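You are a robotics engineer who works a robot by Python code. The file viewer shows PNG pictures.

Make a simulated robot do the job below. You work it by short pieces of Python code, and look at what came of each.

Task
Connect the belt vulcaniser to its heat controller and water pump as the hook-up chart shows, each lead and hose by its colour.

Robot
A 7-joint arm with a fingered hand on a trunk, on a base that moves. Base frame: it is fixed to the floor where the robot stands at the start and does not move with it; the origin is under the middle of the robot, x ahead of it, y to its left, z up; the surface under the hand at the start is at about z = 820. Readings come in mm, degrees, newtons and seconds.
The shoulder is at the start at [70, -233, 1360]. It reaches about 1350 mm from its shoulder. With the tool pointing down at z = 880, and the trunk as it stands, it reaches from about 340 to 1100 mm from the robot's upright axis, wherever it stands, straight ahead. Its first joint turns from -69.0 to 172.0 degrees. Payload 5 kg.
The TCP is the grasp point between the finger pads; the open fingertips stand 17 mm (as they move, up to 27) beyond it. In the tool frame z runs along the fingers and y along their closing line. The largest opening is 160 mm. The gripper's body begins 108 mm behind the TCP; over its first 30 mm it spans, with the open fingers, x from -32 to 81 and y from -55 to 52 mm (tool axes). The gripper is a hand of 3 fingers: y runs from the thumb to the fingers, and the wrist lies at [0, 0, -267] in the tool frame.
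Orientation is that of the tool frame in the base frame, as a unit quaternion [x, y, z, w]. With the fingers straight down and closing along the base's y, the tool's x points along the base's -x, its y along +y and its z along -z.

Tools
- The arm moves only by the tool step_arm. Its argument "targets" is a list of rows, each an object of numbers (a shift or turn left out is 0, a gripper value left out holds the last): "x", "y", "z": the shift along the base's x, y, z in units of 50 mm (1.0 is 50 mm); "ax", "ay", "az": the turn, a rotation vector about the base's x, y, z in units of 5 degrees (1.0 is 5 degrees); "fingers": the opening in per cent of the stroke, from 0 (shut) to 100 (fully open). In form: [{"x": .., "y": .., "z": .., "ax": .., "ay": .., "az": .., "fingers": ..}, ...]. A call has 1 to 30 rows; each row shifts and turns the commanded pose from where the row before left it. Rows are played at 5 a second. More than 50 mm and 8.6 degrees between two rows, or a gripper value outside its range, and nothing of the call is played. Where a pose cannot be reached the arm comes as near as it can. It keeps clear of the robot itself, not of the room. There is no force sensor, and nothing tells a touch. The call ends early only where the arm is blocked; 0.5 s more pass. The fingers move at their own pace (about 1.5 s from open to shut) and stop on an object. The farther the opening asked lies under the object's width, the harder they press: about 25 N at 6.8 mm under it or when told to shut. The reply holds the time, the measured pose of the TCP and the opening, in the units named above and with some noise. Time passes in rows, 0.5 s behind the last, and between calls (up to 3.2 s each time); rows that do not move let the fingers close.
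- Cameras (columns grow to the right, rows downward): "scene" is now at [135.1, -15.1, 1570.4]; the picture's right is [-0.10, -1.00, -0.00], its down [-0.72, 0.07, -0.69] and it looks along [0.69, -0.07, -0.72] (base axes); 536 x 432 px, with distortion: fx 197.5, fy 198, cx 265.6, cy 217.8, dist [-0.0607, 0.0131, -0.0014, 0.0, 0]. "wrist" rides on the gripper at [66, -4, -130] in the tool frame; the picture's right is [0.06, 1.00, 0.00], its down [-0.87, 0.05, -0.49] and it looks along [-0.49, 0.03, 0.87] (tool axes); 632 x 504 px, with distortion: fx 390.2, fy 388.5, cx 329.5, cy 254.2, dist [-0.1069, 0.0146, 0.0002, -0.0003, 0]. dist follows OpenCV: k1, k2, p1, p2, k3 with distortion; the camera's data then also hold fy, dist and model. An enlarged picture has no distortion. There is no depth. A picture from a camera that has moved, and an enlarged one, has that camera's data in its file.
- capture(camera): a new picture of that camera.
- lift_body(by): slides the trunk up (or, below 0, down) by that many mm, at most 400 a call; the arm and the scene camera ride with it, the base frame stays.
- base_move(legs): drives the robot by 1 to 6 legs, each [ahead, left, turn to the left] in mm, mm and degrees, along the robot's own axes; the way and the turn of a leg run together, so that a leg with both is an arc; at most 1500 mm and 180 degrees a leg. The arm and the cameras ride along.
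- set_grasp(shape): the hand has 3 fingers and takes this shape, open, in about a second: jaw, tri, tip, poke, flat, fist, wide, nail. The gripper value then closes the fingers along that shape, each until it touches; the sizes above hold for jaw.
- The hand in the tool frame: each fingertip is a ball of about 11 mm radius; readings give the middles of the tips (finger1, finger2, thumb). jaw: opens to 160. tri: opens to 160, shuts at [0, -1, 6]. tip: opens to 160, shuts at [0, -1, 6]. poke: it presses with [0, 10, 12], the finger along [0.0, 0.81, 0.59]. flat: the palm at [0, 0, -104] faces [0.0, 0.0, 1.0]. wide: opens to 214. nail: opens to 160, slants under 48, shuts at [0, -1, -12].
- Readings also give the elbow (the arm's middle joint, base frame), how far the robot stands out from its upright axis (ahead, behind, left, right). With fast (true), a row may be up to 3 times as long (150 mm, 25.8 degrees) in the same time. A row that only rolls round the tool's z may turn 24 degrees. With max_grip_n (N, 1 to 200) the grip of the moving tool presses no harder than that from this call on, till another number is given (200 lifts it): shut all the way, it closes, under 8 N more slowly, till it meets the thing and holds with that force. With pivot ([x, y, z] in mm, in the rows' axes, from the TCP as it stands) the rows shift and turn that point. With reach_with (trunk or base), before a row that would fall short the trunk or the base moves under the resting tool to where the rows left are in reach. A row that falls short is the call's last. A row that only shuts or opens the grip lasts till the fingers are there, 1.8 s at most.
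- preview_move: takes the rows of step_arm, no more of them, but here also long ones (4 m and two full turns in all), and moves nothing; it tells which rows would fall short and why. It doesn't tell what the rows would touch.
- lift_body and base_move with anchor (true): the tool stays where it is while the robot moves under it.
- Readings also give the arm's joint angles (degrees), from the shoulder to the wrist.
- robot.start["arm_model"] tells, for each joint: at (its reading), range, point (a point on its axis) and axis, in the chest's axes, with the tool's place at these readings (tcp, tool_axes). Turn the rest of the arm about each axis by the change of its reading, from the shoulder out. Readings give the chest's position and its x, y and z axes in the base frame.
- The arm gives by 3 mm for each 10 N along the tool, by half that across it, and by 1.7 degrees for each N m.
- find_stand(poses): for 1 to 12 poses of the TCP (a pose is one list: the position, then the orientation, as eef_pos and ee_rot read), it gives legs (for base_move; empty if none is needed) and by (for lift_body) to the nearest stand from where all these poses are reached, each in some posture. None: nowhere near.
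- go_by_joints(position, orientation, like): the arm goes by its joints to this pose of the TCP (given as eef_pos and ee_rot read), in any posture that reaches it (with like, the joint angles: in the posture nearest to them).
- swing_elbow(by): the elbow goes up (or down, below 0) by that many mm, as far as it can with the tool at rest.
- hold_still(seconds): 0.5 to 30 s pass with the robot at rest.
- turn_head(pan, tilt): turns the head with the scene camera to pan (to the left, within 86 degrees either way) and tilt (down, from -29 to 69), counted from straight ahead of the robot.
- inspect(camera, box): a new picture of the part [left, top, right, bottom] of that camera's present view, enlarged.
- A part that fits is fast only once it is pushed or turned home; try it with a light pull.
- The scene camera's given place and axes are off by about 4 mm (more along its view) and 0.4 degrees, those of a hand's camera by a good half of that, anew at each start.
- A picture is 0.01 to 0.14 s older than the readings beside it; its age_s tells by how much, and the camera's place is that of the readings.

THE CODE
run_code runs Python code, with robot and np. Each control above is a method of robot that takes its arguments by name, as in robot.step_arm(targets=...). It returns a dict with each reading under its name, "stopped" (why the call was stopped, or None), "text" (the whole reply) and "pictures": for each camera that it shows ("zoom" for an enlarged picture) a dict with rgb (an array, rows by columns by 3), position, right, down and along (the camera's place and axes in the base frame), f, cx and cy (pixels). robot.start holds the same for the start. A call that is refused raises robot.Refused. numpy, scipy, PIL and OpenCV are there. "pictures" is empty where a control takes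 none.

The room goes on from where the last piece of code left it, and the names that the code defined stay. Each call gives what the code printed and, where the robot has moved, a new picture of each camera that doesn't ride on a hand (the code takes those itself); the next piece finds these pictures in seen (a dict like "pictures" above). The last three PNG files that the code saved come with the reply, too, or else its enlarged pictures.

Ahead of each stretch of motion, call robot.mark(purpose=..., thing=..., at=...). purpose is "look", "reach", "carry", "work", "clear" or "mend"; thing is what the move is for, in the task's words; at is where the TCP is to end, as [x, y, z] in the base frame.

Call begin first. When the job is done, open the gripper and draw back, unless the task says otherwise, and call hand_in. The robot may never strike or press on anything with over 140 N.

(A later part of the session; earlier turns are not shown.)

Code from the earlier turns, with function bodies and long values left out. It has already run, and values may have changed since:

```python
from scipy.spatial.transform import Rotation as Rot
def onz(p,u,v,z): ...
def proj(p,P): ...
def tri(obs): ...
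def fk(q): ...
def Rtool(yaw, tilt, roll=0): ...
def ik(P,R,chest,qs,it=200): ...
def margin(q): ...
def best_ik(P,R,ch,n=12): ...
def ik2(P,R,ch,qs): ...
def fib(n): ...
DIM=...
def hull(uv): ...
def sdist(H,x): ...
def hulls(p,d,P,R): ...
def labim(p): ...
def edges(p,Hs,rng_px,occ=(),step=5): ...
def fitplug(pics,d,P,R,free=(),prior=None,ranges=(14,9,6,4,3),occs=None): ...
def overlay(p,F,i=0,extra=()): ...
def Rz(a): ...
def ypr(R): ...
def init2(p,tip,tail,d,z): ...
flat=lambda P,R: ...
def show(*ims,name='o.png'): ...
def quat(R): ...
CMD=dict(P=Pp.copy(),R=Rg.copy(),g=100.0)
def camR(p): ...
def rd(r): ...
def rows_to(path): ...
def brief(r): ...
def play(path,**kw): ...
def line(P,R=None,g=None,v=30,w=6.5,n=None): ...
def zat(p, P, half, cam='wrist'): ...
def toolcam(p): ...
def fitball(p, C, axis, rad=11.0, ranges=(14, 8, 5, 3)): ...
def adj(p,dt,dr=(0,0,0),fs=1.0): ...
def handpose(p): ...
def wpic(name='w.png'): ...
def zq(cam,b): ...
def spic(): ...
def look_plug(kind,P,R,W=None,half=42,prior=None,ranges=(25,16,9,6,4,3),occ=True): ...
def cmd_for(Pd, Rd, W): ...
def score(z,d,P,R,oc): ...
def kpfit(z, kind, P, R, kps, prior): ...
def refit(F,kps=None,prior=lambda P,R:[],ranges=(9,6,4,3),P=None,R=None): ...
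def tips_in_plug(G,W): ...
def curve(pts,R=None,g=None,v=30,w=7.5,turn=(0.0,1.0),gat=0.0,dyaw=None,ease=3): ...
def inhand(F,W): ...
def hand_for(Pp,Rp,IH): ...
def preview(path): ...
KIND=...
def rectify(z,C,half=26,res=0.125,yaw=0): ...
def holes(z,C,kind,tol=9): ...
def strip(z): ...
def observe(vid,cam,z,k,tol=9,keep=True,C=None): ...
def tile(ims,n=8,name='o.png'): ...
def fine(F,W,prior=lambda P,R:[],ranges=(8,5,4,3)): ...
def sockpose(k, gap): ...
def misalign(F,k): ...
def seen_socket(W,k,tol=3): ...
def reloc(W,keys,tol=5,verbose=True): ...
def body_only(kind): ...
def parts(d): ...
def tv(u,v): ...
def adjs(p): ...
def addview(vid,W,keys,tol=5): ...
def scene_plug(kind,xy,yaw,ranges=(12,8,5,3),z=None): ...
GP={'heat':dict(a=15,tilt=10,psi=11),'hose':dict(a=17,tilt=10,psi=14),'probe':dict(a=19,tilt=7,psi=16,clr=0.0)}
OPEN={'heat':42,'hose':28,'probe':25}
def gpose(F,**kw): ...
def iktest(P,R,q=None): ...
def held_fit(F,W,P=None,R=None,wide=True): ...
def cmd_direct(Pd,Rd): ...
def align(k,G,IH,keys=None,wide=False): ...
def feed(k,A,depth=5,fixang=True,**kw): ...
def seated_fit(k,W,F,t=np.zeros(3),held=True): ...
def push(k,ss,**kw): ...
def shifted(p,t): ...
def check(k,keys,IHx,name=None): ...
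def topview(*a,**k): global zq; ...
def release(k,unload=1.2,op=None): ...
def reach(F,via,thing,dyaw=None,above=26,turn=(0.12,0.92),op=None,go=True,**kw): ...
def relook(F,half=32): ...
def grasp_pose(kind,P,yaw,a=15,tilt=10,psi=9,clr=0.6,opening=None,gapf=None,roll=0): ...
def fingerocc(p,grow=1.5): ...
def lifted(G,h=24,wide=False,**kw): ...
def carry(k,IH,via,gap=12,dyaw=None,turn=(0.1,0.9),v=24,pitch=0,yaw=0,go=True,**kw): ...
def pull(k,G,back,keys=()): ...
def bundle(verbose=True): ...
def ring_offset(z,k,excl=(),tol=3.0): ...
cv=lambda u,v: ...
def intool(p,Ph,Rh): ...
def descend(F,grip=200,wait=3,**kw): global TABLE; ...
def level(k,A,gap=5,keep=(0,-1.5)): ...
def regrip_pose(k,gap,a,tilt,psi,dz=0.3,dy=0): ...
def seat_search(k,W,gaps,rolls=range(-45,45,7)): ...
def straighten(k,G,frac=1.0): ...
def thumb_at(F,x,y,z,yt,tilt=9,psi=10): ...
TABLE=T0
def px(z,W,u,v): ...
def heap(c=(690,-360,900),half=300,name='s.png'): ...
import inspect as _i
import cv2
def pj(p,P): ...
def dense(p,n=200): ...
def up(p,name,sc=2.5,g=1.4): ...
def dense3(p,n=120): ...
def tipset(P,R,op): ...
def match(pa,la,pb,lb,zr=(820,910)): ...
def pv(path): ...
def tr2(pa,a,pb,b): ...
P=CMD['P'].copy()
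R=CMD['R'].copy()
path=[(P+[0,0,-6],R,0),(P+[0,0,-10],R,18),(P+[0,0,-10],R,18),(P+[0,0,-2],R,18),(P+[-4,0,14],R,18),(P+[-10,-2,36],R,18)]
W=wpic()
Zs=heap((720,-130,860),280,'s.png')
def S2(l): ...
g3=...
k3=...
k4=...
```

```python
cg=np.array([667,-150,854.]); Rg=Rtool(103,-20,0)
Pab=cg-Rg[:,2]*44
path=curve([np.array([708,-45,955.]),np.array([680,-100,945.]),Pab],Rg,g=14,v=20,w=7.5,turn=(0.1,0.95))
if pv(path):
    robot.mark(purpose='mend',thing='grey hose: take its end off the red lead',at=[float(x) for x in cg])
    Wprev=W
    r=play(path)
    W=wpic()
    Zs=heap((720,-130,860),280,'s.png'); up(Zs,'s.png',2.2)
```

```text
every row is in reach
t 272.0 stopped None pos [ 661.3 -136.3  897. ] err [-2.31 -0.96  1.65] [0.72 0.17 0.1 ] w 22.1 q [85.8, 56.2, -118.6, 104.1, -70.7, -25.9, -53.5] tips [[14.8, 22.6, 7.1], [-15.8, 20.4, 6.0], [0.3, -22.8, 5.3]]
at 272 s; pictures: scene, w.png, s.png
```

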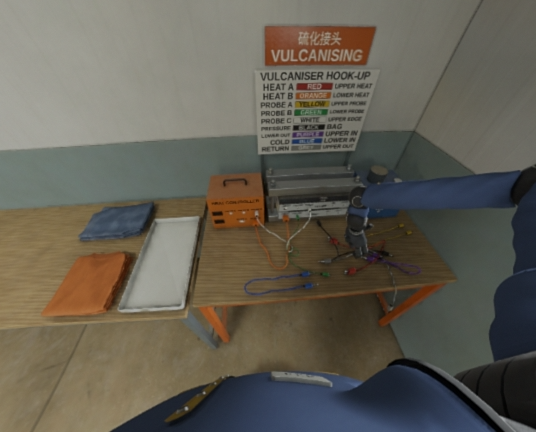

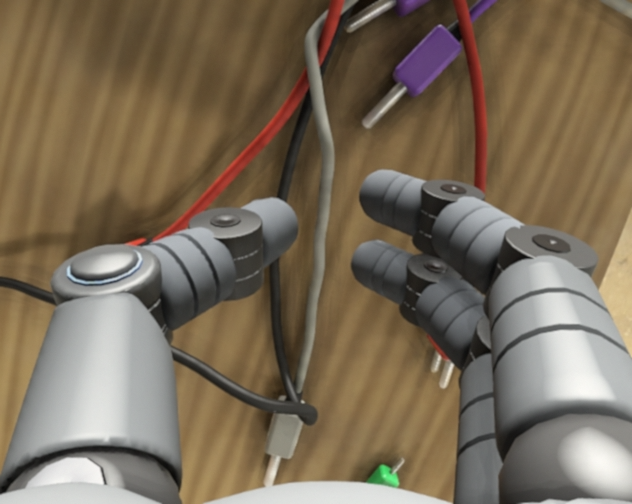

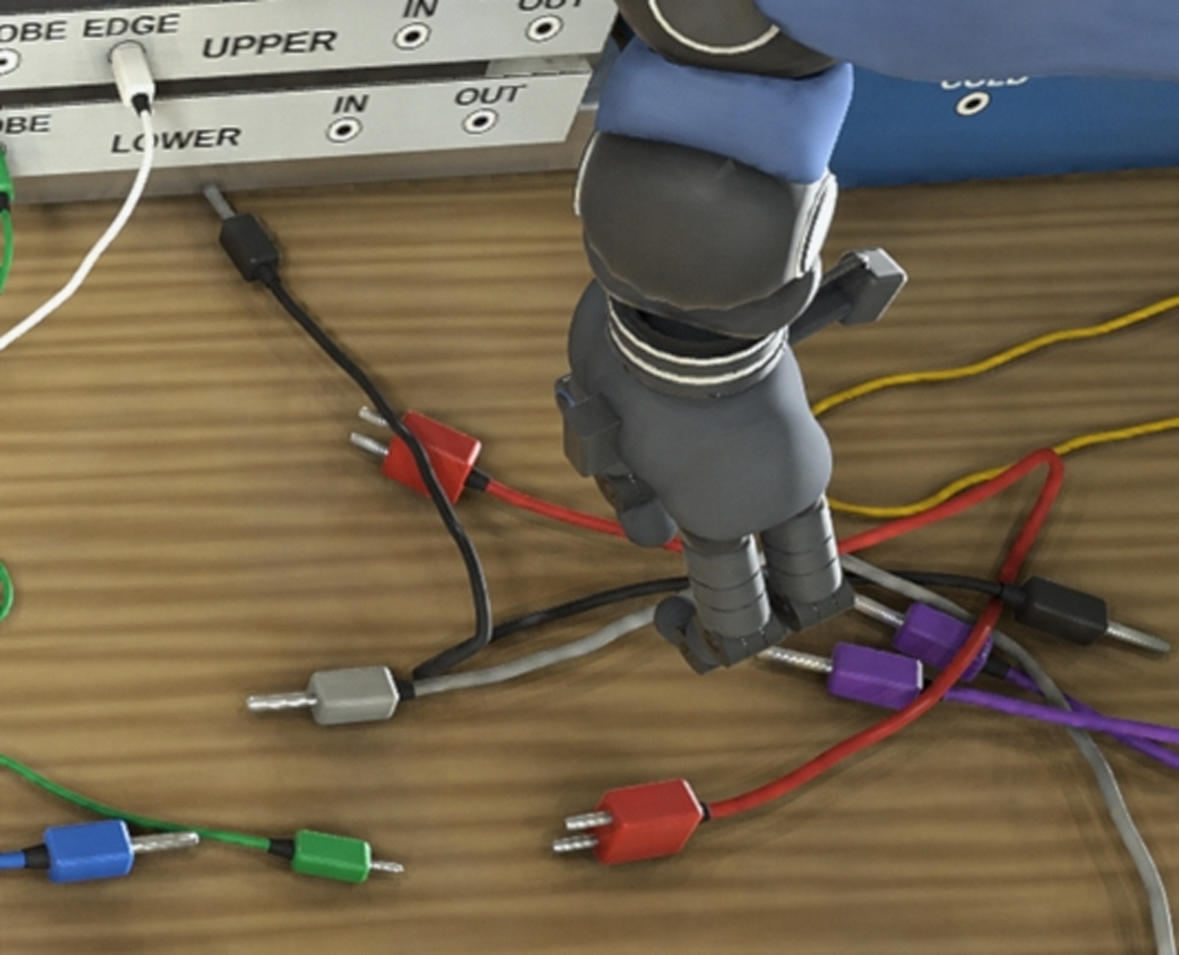

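```python
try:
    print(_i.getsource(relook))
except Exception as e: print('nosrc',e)
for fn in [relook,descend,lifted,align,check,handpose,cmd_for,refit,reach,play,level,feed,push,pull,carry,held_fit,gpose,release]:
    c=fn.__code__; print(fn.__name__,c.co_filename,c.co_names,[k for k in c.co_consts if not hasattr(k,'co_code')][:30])
g3=match(Wprev,[(390,371),(430,382),(462,392)],W,[(312,30),(316,80),(326,140),(326,200),(319,260),(312,320),(303,390)])
print(np.round(g3,1))
g4=match(W,[(316,80),(326,140),(327,170),(326,200),(323,230),(319,260)],Zs,S2([(395,690),(440,683),(500,670),(580,643),(660,606),(730,570),(790,543)]))
print(np.round(g4,1))
```

```text
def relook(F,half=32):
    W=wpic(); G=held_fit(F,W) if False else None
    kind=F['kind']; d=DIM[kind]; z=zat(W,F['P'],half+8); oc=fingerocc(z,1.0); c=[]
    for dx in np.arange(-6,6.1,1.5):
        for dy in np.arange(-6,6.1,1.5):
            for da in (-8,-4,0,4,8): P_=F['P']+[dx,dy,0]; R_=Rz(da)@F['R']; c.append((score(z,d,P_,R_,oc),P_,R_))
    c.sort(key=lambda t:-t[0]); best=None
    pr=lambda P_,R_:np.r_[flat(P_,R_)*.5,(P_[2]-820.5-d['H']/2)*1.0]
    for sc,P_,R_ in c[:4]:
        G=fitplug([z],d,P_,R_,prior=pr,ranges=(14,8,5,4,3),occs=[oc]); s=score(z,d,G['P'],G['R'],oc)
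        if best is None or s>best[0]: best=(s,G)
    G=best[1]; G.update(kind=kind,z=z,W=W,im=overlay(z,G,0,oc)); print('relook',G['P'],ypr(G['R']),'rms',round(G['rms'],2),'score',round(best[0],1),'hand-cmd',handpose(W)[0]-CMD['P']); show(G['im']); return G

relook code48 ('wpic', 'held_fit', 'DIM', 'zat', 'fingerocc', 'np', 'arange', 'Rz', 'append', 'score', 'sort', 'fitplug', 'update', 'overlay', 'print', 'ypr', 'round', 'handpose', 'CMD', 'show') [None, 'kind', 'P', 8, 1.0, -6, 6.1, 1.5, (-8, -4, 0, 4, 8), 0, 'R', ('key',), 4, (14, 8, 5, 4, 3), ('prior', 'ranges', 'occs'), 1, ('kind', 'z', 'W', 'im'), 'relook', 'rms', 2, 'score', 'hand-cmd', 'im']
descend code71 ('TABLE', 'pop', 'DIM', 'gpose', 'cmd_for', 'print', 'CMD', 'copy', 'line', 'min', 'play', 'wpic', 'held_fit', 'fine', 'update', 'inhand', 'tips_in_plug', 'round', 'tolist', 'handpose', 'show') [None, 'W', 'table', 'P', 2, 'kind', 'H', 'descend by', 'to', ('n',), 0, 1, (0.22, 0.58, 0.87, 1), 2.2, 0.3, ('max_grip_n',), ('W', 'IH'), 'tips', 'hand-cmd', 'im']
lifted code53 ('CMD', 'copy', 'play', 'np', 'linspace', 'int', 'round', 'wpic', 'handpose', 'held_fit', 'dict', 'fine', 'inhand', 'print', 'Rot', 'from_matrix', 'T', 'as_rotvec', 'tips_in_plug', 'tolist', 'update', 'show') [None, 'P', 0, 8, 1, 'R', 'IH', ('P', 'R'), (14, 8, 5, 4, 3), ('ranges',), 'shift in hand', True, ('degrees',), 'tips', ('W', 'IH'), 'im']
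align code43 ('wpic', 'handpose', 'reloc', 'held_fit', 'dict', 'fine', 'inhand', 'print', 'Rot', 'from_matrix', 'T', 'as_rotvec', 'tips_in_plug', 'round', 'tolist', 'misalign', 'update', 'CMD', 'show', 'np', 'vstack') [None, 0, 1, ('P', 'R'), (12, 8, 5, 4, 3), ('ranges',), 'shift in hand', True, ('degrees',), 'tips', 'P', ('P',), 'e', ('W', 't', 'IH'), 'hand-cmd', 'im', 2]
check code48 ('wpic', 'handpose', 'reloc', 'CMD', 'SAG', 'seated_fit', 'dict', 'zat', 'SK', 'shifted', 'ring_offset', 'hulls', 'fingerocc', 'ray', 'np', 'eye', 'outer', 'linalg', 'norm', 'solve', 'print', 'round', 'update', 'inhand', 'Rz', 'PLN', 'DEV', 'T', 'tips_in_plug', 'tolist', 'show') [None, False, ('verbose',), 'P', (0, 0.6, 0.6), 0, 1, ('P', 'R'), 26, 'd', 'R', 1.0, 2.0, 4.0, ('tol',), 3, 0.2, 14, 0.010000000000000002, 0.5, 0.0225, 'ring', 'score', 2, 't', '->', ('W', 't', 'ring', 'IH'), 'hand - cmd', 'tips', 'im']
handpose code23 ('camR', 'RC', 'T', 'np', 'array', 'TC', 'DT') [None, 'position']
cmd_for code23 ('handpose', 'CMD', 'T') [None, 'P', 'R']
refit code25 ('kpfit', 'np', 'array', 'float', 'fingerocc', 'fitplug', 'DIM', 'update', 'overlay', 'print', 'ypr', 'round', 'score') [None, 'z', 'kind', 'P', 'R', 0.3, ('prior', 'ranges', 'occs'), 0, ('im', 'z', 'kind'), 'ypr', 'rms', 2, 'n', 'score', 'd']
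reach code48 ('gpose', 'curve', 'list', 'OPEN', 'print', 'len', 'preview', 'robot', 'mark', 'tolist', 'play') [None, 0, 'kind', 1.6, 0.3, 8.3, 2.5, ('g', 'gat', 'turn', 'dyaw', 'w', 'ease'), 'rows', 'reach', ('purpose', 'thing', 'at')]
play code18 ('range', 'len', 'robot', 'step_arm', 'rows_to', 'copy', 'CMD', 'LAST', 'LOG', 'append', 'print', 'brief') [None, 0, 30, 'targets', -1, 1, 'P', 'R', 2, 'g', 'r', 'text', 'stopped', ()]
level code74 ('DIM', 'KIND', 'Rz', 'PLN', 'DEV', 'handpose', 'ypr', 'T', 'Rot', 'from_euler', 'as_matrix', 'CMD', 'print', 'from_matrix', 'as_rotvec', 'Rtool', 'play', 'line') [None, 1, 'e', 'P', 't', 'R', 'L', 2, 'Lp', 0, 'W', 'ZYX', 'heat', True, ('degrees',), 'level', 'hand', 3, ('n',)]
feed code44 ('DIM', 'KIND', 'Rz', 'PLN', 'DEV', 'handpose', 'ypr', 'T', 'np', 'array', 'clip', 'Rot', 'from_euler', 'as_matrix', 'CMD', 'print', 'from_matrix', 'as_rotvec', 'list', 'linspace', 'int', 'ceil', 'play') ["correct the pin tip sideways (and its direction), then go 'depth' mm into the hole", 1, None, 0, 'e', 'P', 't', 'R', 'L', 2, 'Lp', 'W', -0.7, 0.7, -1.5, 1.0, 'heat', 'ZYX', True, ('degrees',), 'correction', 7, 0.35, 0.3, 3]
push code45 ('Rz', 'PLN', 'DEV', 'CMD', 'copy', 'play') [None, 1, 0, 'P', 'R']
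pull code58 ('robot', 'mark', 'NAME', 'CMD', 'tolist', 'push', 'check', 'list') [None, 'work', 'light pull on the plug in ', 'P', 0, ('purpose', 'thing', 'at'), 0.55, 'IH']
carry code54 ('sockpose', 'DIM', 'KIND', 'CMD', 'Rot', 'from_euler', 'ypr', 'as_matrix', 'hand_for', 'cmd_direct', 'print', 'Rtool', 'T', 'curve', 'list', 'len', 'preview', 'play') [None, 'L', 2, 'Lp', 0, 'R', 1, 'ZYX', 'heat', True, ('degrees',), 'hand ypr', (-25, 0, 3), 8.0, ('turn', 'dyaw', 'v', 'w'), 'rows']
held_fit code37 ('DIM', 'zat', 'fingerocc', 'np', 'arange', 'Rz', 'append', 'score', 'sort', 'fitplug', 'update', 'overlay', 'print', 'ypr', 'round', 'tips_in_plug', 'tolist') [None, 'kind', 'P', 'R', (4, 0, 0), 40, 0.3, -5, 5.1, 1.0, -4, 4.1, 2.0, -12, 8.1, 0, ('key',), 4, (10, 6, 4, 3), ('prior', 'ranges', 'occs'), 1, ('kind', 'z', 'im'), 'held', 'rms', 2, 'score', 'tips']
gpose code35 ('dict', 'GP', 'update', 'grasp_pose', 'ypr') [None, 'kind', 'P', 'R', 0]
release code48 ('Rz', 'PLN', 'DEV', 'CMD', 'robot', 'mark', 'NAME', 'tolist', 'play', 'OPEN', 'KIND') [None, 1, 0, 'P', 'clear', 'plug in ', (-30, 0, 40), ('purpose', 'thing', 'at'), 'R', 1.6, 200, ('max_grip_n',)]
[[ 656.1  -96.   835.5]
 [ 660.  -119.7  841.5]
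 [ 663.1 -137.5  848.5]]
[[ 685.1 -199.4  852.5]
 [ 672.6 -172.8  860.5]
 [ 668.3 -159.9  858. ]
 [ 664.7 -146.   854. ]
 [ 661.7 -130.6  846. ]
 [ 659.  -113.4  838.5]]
at 272 s; pictures: none, as the robot has not moved
```

```python
CMD['P']=CMD['P']+[-2.5,0.3,1.9]
CMD['R']=Rot.from_rotvec(CMD['R'][:,1]*np.radians(-0.4)).as_matrix()@CMD['R']
cg=np.array([665.3,-149,855.]); Rg=Rtool(103,-20,0)
Pg=cg-Rg@[0,0,3.5]
path=line(Pg,Rg,g=14,v=14)+[(Pg,Rg,0)]*3
r=play(path,max_grip_n=25)
W=wpic()
```

```text
t 274.6 stopped None pos [ 667.1 -150.4  857. ] err [ 2.07 -2.57 -1.29] [ 0.39  0.09 -0.14] w 0.2 q [82.6, 55.4, -118.9, 100.3, -66.9, -27.2, -56.5] tips [[15.1, 5.9, 6.1], [-14.7, 8.0, 7.6], [-0.3, -13.4, 4.6]]
at 275 s; pictures: scene, w.png
```

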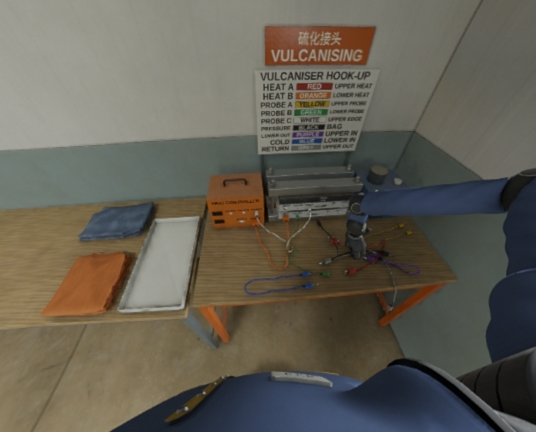

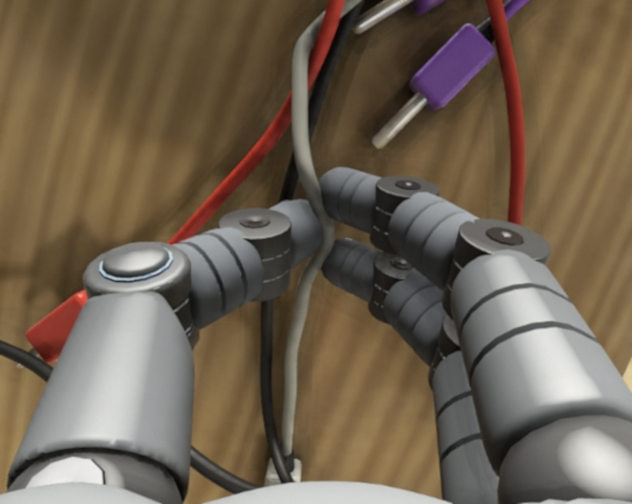

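```python
def chain(*segs):
    """segs: (pts,R,kw) - paths joined without stops"""
    sv={k:(v.copy() if hasattr(v,'copy') else v) for k,v in CMD.items()}; out=[]
    for pts,R,kw in segs:
        p=curve(pts,R,**kw); out+=p; CMD['P']=p[-1][0].copy(); CMD['R']=p[-1][1].copy()
    CMD.update(sv); return out
path=chain(([np.array([640,-158,868.])],Rtool(128,-14,0),dict(g=0,v=12,w=6.5,ease=1)),
           ([np.array([655,-180,930.]),np.array([685,-200,960.])],Rtool(110,42,0),dict(g=0,v=18,w=8,ease=1)))
if pv(path):
    robot.mark(purpose='mend',thing='grey hose: take its end off the red lead',at=[745,-235,850])
    r=play(path)
    W=wpic()
    Zs=heap((720,-130,880),280,'s.png'); up(Zs,'s.png',2.2)
```

```text
every row is in reach
t 278.7 stopped None pos [ 686.9 -201.3  959.9] err [ 1.9 -1.3 -0.1] [0.31 0.14 0.01] w 0.2 q [84.2, 59.1, -115.7, 63.5, -73.6, 50.9, -109.2] tips [[15.5, 4.3, 6.4], [-15.0, 7.5, 5.8], [-0.4, -11.2, 5.1]]
at 280 s; pictures: scene, w.png, s.png
```

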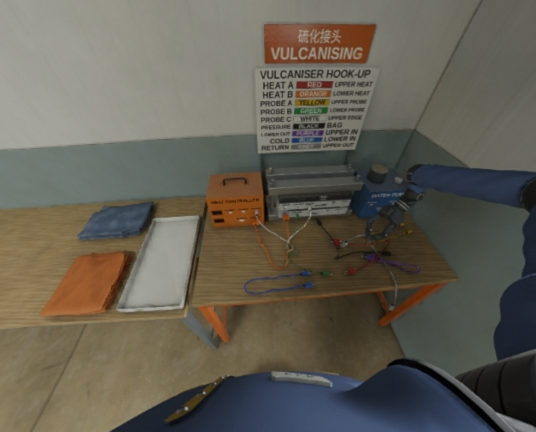

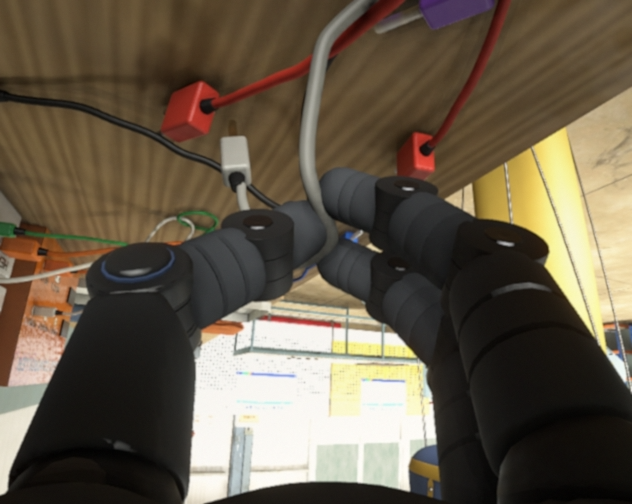

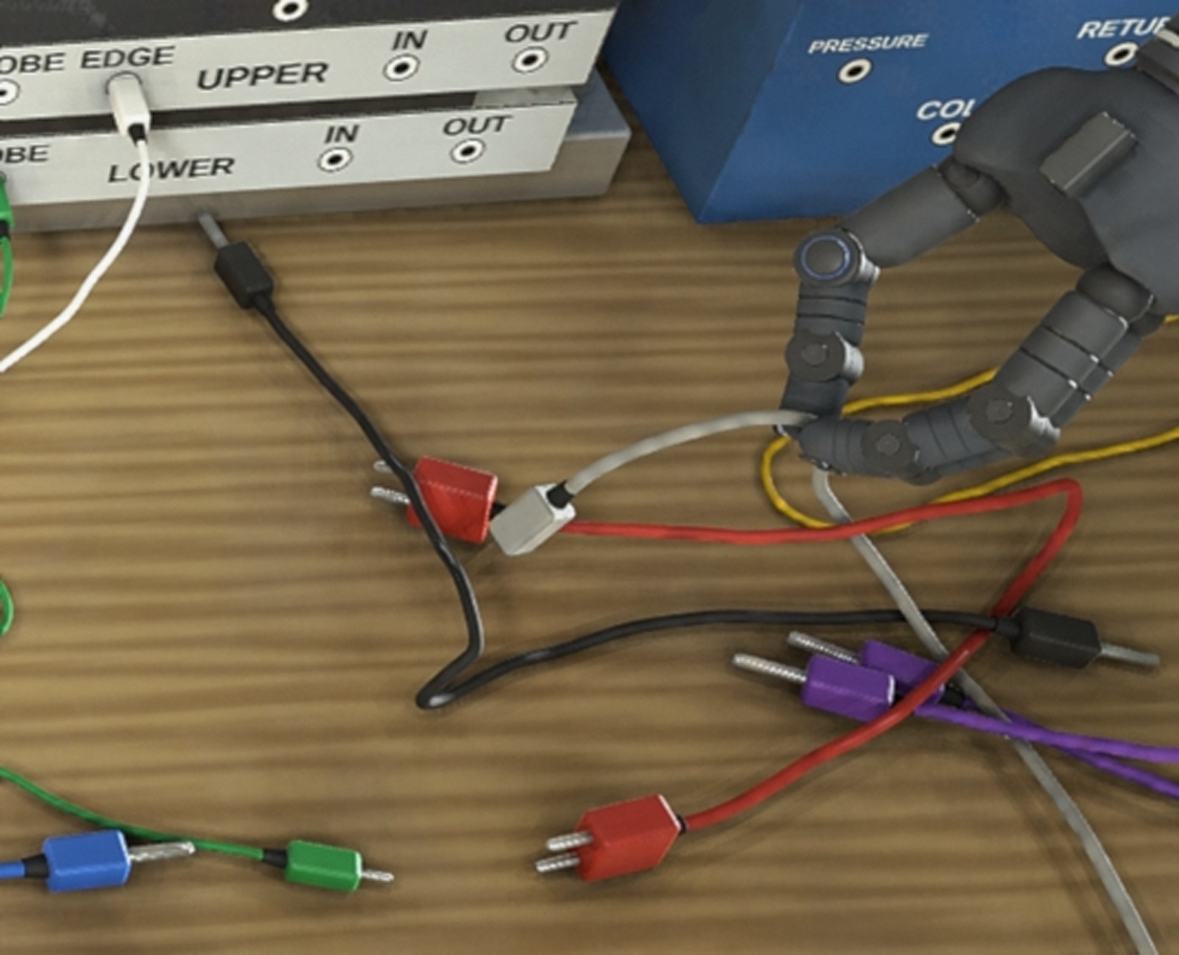

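```python
path=chain(([np.array([735,-208,980.]),np.array([778,-262,965.])],Rtool(-22,42,0),dict(g=0,v=18,w=8,ease=2)),
           ([np.array([765,-255,905.]),np.array([738,-236,856.])],Rtool(-30,8,0),dict(g=0,v=16,w=7,ease=2)))
if pv(path):
    r=play(path)
    W=wpic()
    Zs=heap((740,-200,860),280,'s.png'); up(Zs,'s.png',2.2)
```

```text
every row is in reach
t 287.6 stopped None pos [ 739.  -236.2  854.2] err [ 1.  -0.2 -1.8] [-0.14 -0.03  0.25] w 0.2 q [62.1, 63.9, -84.3, 84.7, -63.8, -16.4, 46.8] tips [[14.5, 3.7, 6.1], [-15.1, 6.2, 5.8], [-0.4, -11.2, 5.1]]
at 289 s; pictures: scene, w.png, s.png
```

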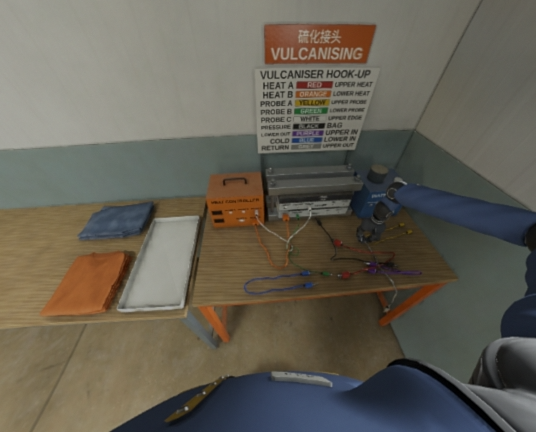

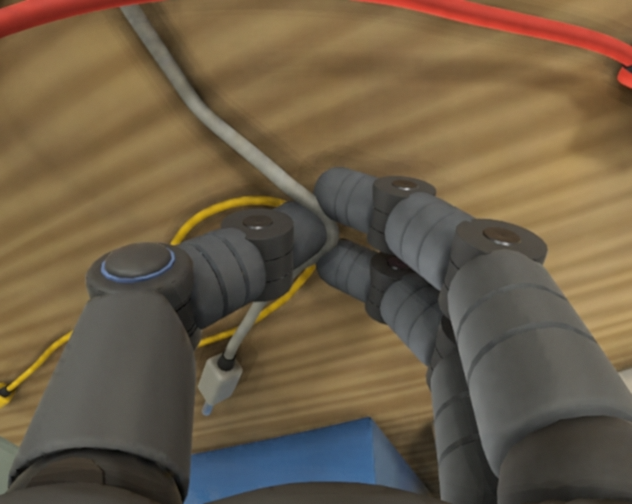

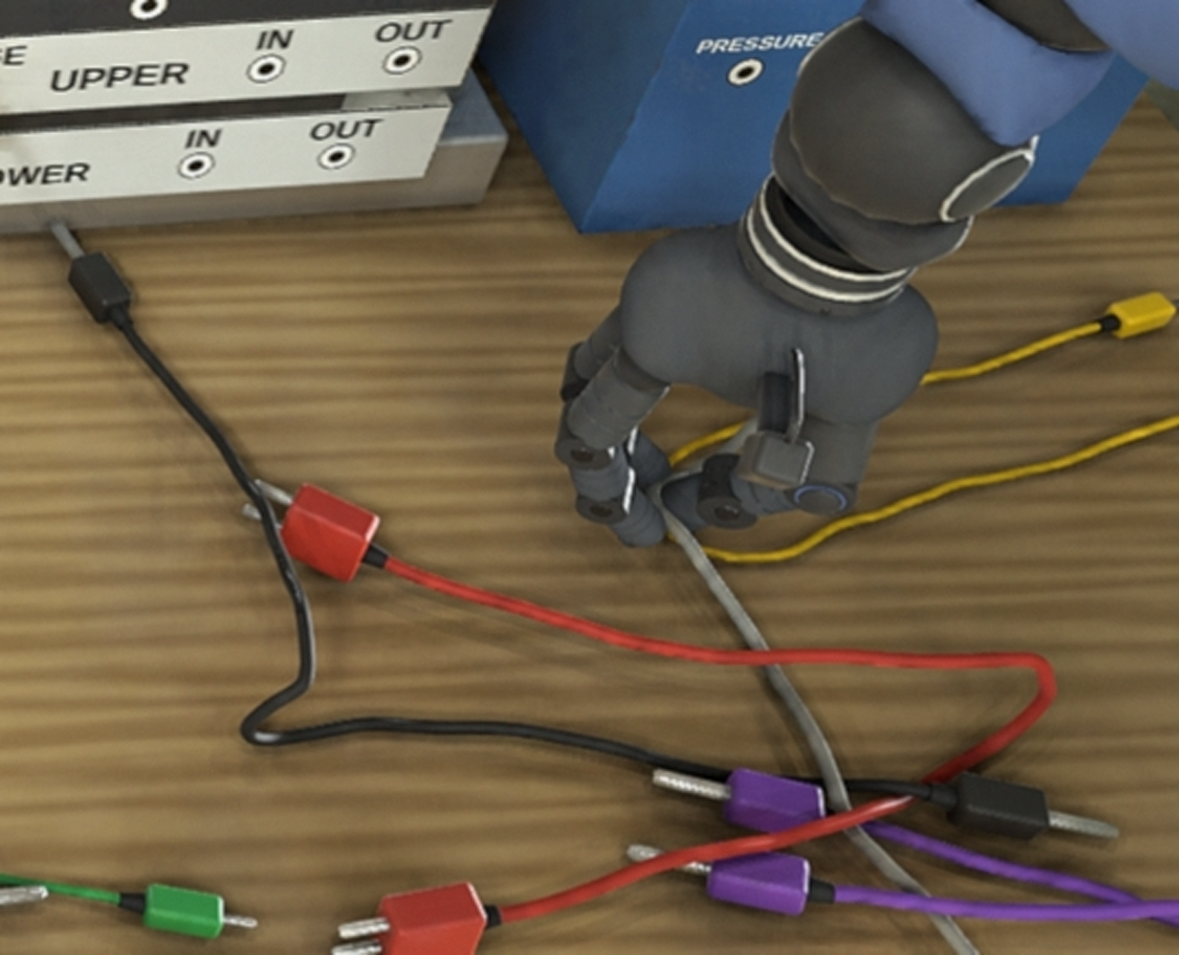

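```python
P=CMD['P'].copy(); R=CMD['R'].copy()
path=[(P+[0,0,-5],R,18),(P+[0,0,-5],R,18),(P+[0,0,3],R,18),(P+[-3,2,22],R,18)]
sv=dict(CMD); CMD['P']=path[-1][0]
path+=curve([np.array([700,-215,925.]),np.array([630,-185,945.])],Rtool(45,8,0),g=30,v=26,w=8,ease=1.5); CMD.update(sv)
if pv(path):
    robot.mark(purpose='clear',thing='grey hose',at=[630,-185,945])
    r=play(path,max_grip_n=200)
    W=wpic()
    Zs=heap((700,-200,850),300,'s.png'); up(Zs,'s.png',2.2)
```

```text
every row is in reach
t 293.5 stopped None pos [ 631.2 -186.3  945.7] err [ 1.2 -1.3  0.7] [-0.07 -0.35  0.14] w 47.7 q [68.9, 76.6, -88.7, 104.9, -64.6, -7.6, -19.6] tips [[15.0, 33.6, 6.5], [-15.3, 34.1, 6.2], [-0.3, -36.0, 5.7]]
at 294 s; pictures: scene, w.png, s.png
```

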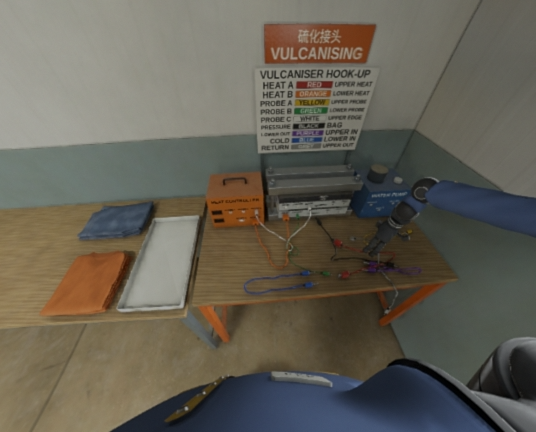

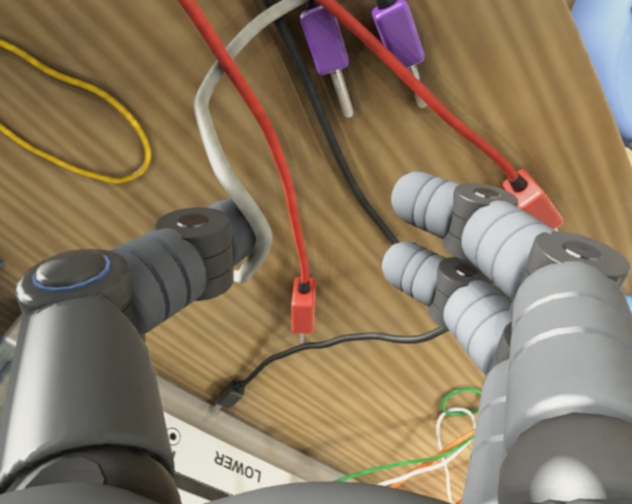

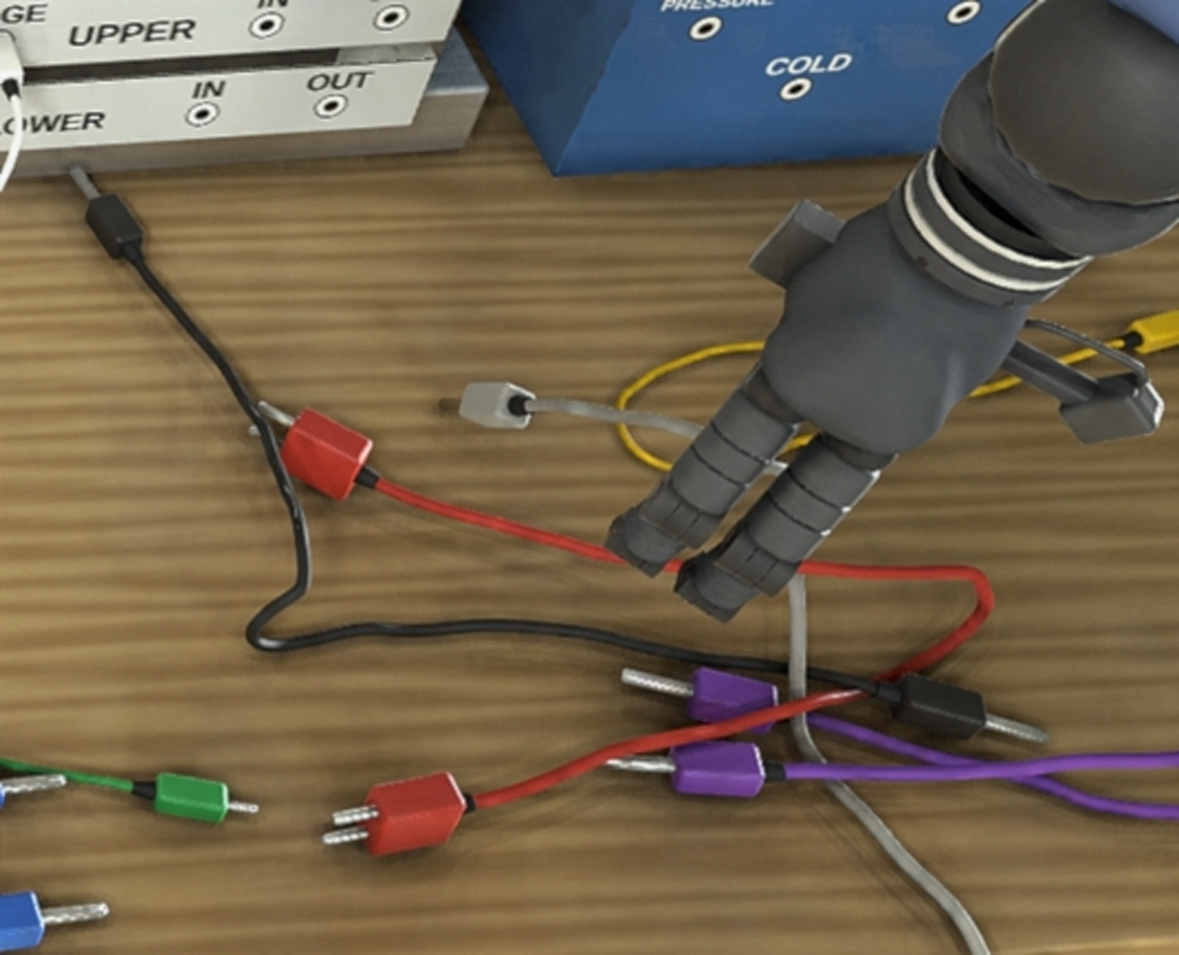

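```python
path=curve([np.array([690,-215,930.]),np.array([725,-235,915.])],Rtool(30,0,-18),g=62,v=16,w=6,ease=1.5)
print(np.round(Rtool(30,0,-18)[:,1],2))
path=curve([np.array([690,-215,930.]),np.array([725,-235,915.])],Rtool(30,0,18),g=62,v=16,w=6,ease=1.5)
print(np.round(Rtool(30,0,18)[:,1],2))
if pv(path):
    robot.mark(purpose='mend',thing='grey hose: slip it off the thumb',at=[725,-235,915])
    r=play(path)
    W=wpic()
    Zs=heap((700,-200,850),300,'s.png'); up(Zs,'s.png',2.2)
```

```text
[-0.48  0.82 -0.31]
[-0.48  0.82  0.31]
every row is in reach
t 296.1 stopped None pos [ 725.4 -236.2  913.9] err [ 0.4 -1.2 -1.1] [ 0.24 -0.08 -0.21] w 97.9 q [77.5, 59.9, -100.0, 68.6, -74.4, 18.3, -21.4] tips [[14.8, 61.0, 7.3], [-14.8, 60.6, 5.8], [-0.2, -60.6, 4.5]]
at 296 s; pictures: scene, w.png, s.png
```

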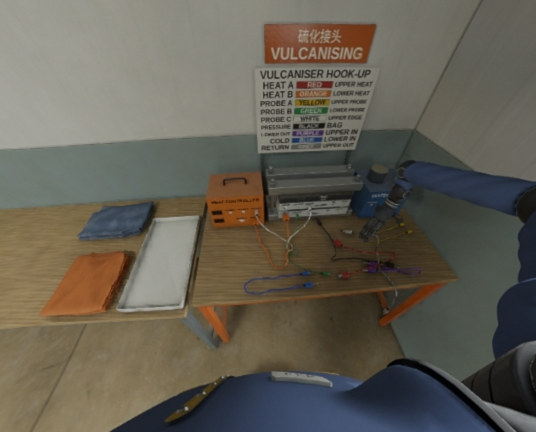

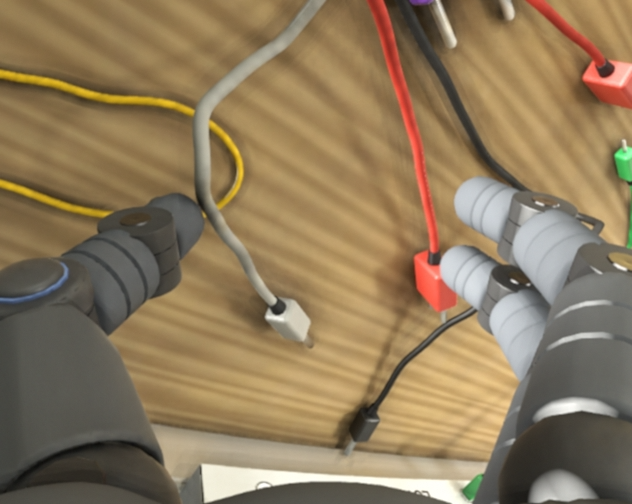

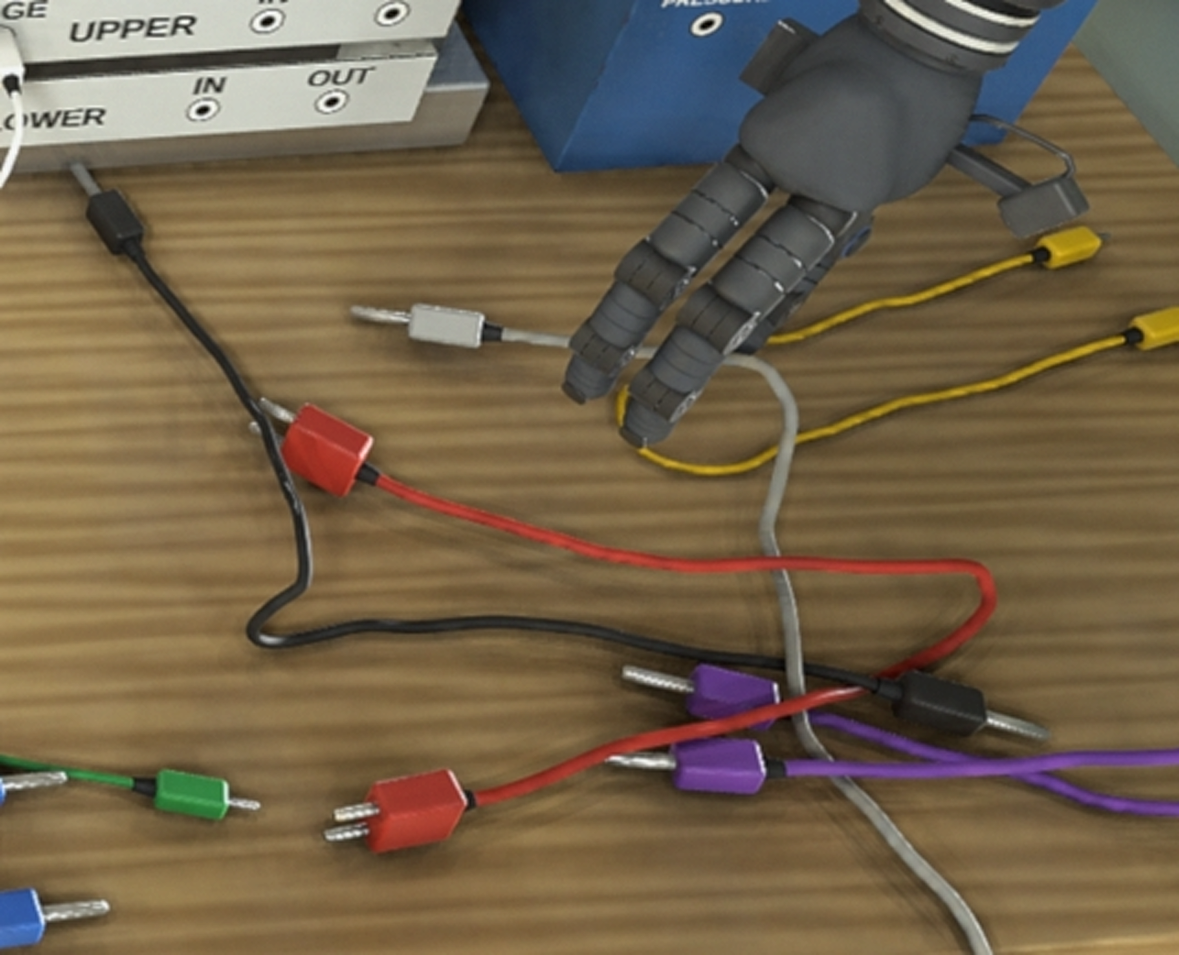

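```python
S=spic()
d=DIM['heat']
P0=np.ravel(onz(Zs,415/2.2,812/2.2,835)); print(P0)
zz=adjs(zat(S,P0,40,'scene')); zw=zq('wrist',[560,40,632,120])
c=[]
for rl in range(-90,91,15):
    for yw in (95,102,109,116):
        for dx in (-6,-3,0,3,6):
            for dy in (-6,-3,0,3,6):
                R=Rz(yw)@Rot.from_euler('x',rl,degrees=True).as_matrix(); h=abs(R[2,1])*17+abs(R[2,2])*9
                P=np.ravel(onz(Zs,415/2.2,812/2.2,TABLE+h))+[dx,dy,0]
                c.append((score(zz,d,P,R,[])+score(zw,d,P,R,[]),rl,P,R))
c.sort(key=lambda t:-t[0])
for t in c[:6]: print(round(t[0],1),t[1],np.round(t[2]),ypr(t[3]))
F=fitplug([zz,zw],d,c[0][2],c[0][3],prior=lambda P,R:[],ranges=(8,5,4,3)); print(F['P'],ypr(F['R']),F['rms'])
a=overlay(zz,F,0); b=overlay(zw,F,1)
u,v=pj(zz,F['P']); u=int(np.clip(u,80,456)); v=int(np.clip(v,60,374))
show(cv2.resize(a[v-60:v+60,u-80:u+80],None,fx=4.2,fy=4.2,interpolation=cv2.INTER_CUBIC),b)
```

```text
[553.94 -62.59 835.  ]
13.1 90 [553. -59. 837.] [95.  0. 90.]
13.1 -90 [553. -59. 837.] [ 95.   0. -90.]
12.2 90 [553. -62. 837.] [102.   0.  90.]
12.1 -90 [553. -62. 837.] [102.   0. -90.]
12.0 90 [556. -62. 837.] [95.  0. 90.]
11.9 -90 [556. -62. 837.] [ 95.   0. -90.]
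[554.59 -61.19 836.63] [94.26  1.13 90.36] 0.6073486549830709
at 296 s; pictures: o.png
```

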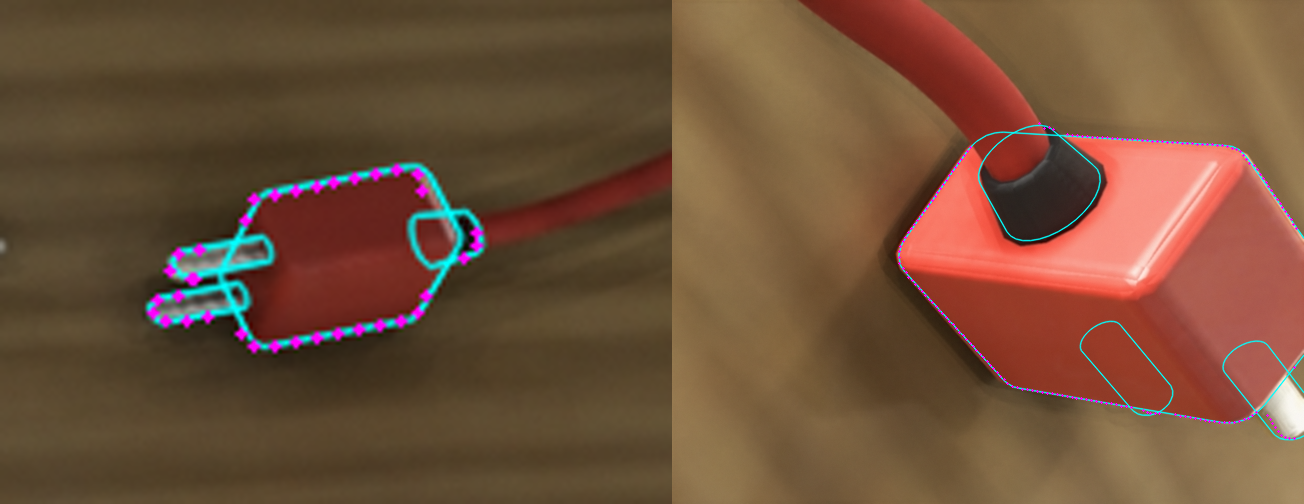

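```python
Fr=F; yw=ypr(F['R'])[0]; Rp=Rz(yw); Rh=Rtool(yw+6,8,0)
def tcp_for_f2(px,py,z,op):  # front finger centre in plug axes
    return np.r_[(F['P']+Rp@[px,py,0])[:2],z]-Rh@[-15,op/2+11,6]
T0=tcp_for_f2(4,23.5,TABLE+28,56); T1=tcp_for_f2(4,1,TABLE+32,56)
print(T0,T1)
path=chain(([CMD['P']+[4,-12,28],np.array([680,-200,975.]),np.array([600,-110,950.]),T0+[0,0,35],T0],Rh,dict(g=35,gat=0.25,v=28,w=8,turn=(0.1,0.85))))
path+=[(T0+(T1-T0)*s,Rh,None) for s in (0.25,0.55,0.85,1)]
path+=[(T1+[5,0,8],Rh,None),(T1+[8,0,15],Rh,None)]
if pv(path):
    robot.mark(purpose='mend',thing='red lead: tip its plug flat',at=[float(x) for x in T1])
    r=play(path)
    W=wpic()
    Zs=heap((650,-150,850),300,'s.png'); up(Zs,'s.png',2.2)
```

```text
[572.03 -67.44 851.65] [594.47 -65.77 855.65]
every row is in reach
t 301.0 stopped None pos [603.7 -67.3 868.6] err [ 1.23 -1.53 -2.05] [0.23 0.02 0.15] w 56.1 q [81.4, 65.4, -114.0, 106.2, -56.0, -5.0, -62.7] tips [[15.6, 38.2, 5.7], [-15.5, 37.9, 6.1], [-0.7, -40.4, 4.8]]
at 301 s; pictures: scene, w.png, s.png
```

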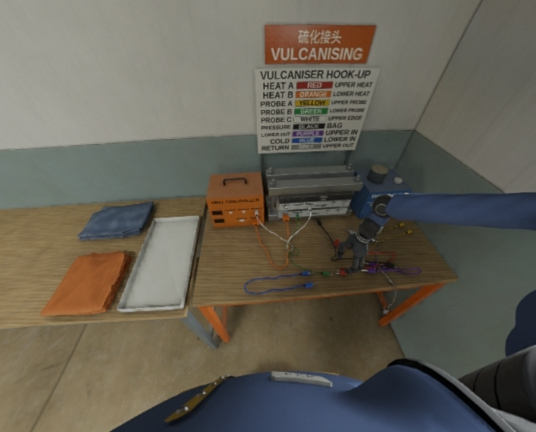

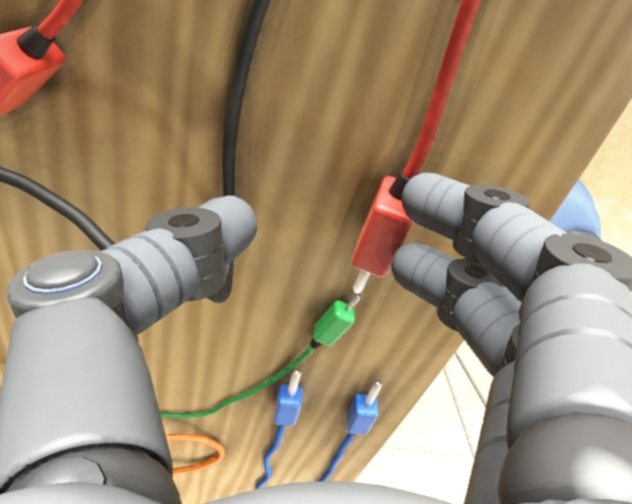

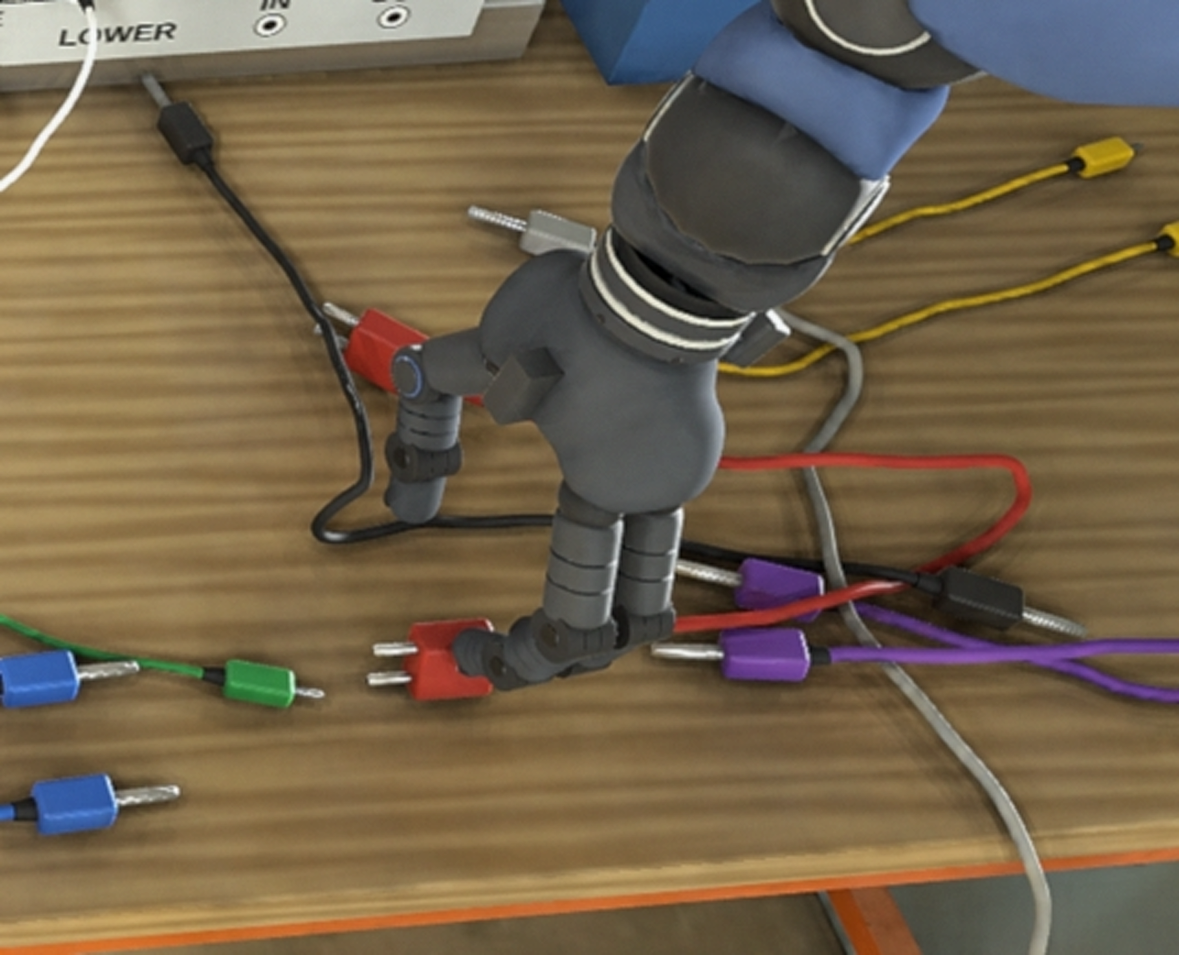

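```python
def fit6(kind,P0,yaws,rolls,W,use_scene=True,rng=9,pitches=(0,),zfree=False):
    d=DIM[kind]; zs=[zat(W,P0,42)]; ocs=[fingerocc(zs[0],0.5)]
    if use_scene: zs.append(adjs(zat(spic(),P0,40,'scene'))); ocs.append([])
    c=[]
    for rl in rolls:
      for pt in pitches:
        for yw in yaws:
            R=Rot.from_euler('ZYX',[yw,pt,rl],degrees=True).as_matrix(); h=abs(R[2,1])*d['W']/2+abs(R[2,2])*d['H']/2+abs(R[2,0])*d['L']/2
            for dx in np.arange(-rng,rng+.1,3):
                for dy in np.arange(-rng,rng+.1,3):
                    P=np.r_[P0[:2]+[dx,dy],P0[2] if zfree else TABLE+h]
                    c.append((sum(score(z,d,P,R,o) for z,o in zip(zs,ocs)),P,R))
    c.sort(key=lambda t:-t[0]); best=None
    for sc,P,R in c[:5]:
        G=fitplug(zs[:1] if not use_scene else zs,d,P,R,prior=lambda P_,R_:np.r_[(P_-P)*0.05],ranges=(14,8,5,4,3),occs=ocs); s=score(zs[0],d,G['P'],G['R'],ocs[0])
        if best is None or s>best[0]: best=(s,G)
    G=best[1]; G.update(kind=kind,z=zs[0],W=W,im=overlay(zs[0],G,0,ocs[0])); print('fit6',G['P'],ypr(G['R']),'rms',round(G['rms'],2),'score',round(best[0],1)); show(G['im']); return G
F=fit6('heat',np.array([573,-60,836.]),(86,94,102),range(-90,90,15),W,use_scene=False)
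```

```text
fit6 [574.98 -58.88 838.78] [ 87.75   1.52 -76.49] rms 0.4 score 8.9
at 301 s; pictures: o.png
```

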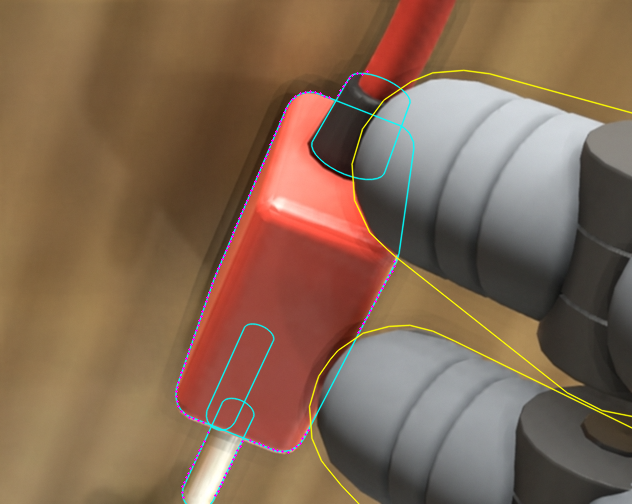

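```python
Pu=np.array([571.5,-59,837.]); Ru=Rz(88); Rh=Rtool(88+8,5,0)
Tg=Pu+Ru@[18-15,9+10.2+5,0]-Rh@[-15,30/2+11,6]
print(Tg)
path=[(CMD['P']+[-8,0,1],CMD['R'],30),(CMD['P']+[-18,-1,0],Rh,24),(Tg+[3,0,24],Rh,19),(Tg+[0,0,16],Rh,19),(Tg+[0,0,7],Rh,19),(Tg,Rh,19)]
robot.mark(purpose='reach',thing='red lead plug',at=[float(x) for x in Tg])
r=play(path)
W=wpic()
F=fit6('heat',Pu,(84,90),(75,90,105),W,use_scene=False,rng=6)
print(tips_in_plug(dict(F,R=Rz(ypr(F['R'])[0])),W))
```

```text
[574.89 -67.82 841.67]
t 302.7 stopped None pos [574.3 -68.4 840.2] err [-0.59 -0.58 -1.47] [ 0.2  -0.09 -0.08] w 30.0 q [79.0, 65.5, -115.6, 108.3, -54.0, -11.0, -57.2] tips [[14.4, 25.1, 5.6], [-14.9, 26.2, 6.1], [0.5, -26.9, 4.5]]
fit6 [570.11 -58.05 838.37] [88.12  1.72 89.97] rms 0.34 score 9.0
[[-26.13  17.42  -4.8 ]
 [  2.67  22.47  -2.64]
 [ -5.49 -32.24  -2.32]]
at 303 s; pictures: scene, w.png, o.png
```

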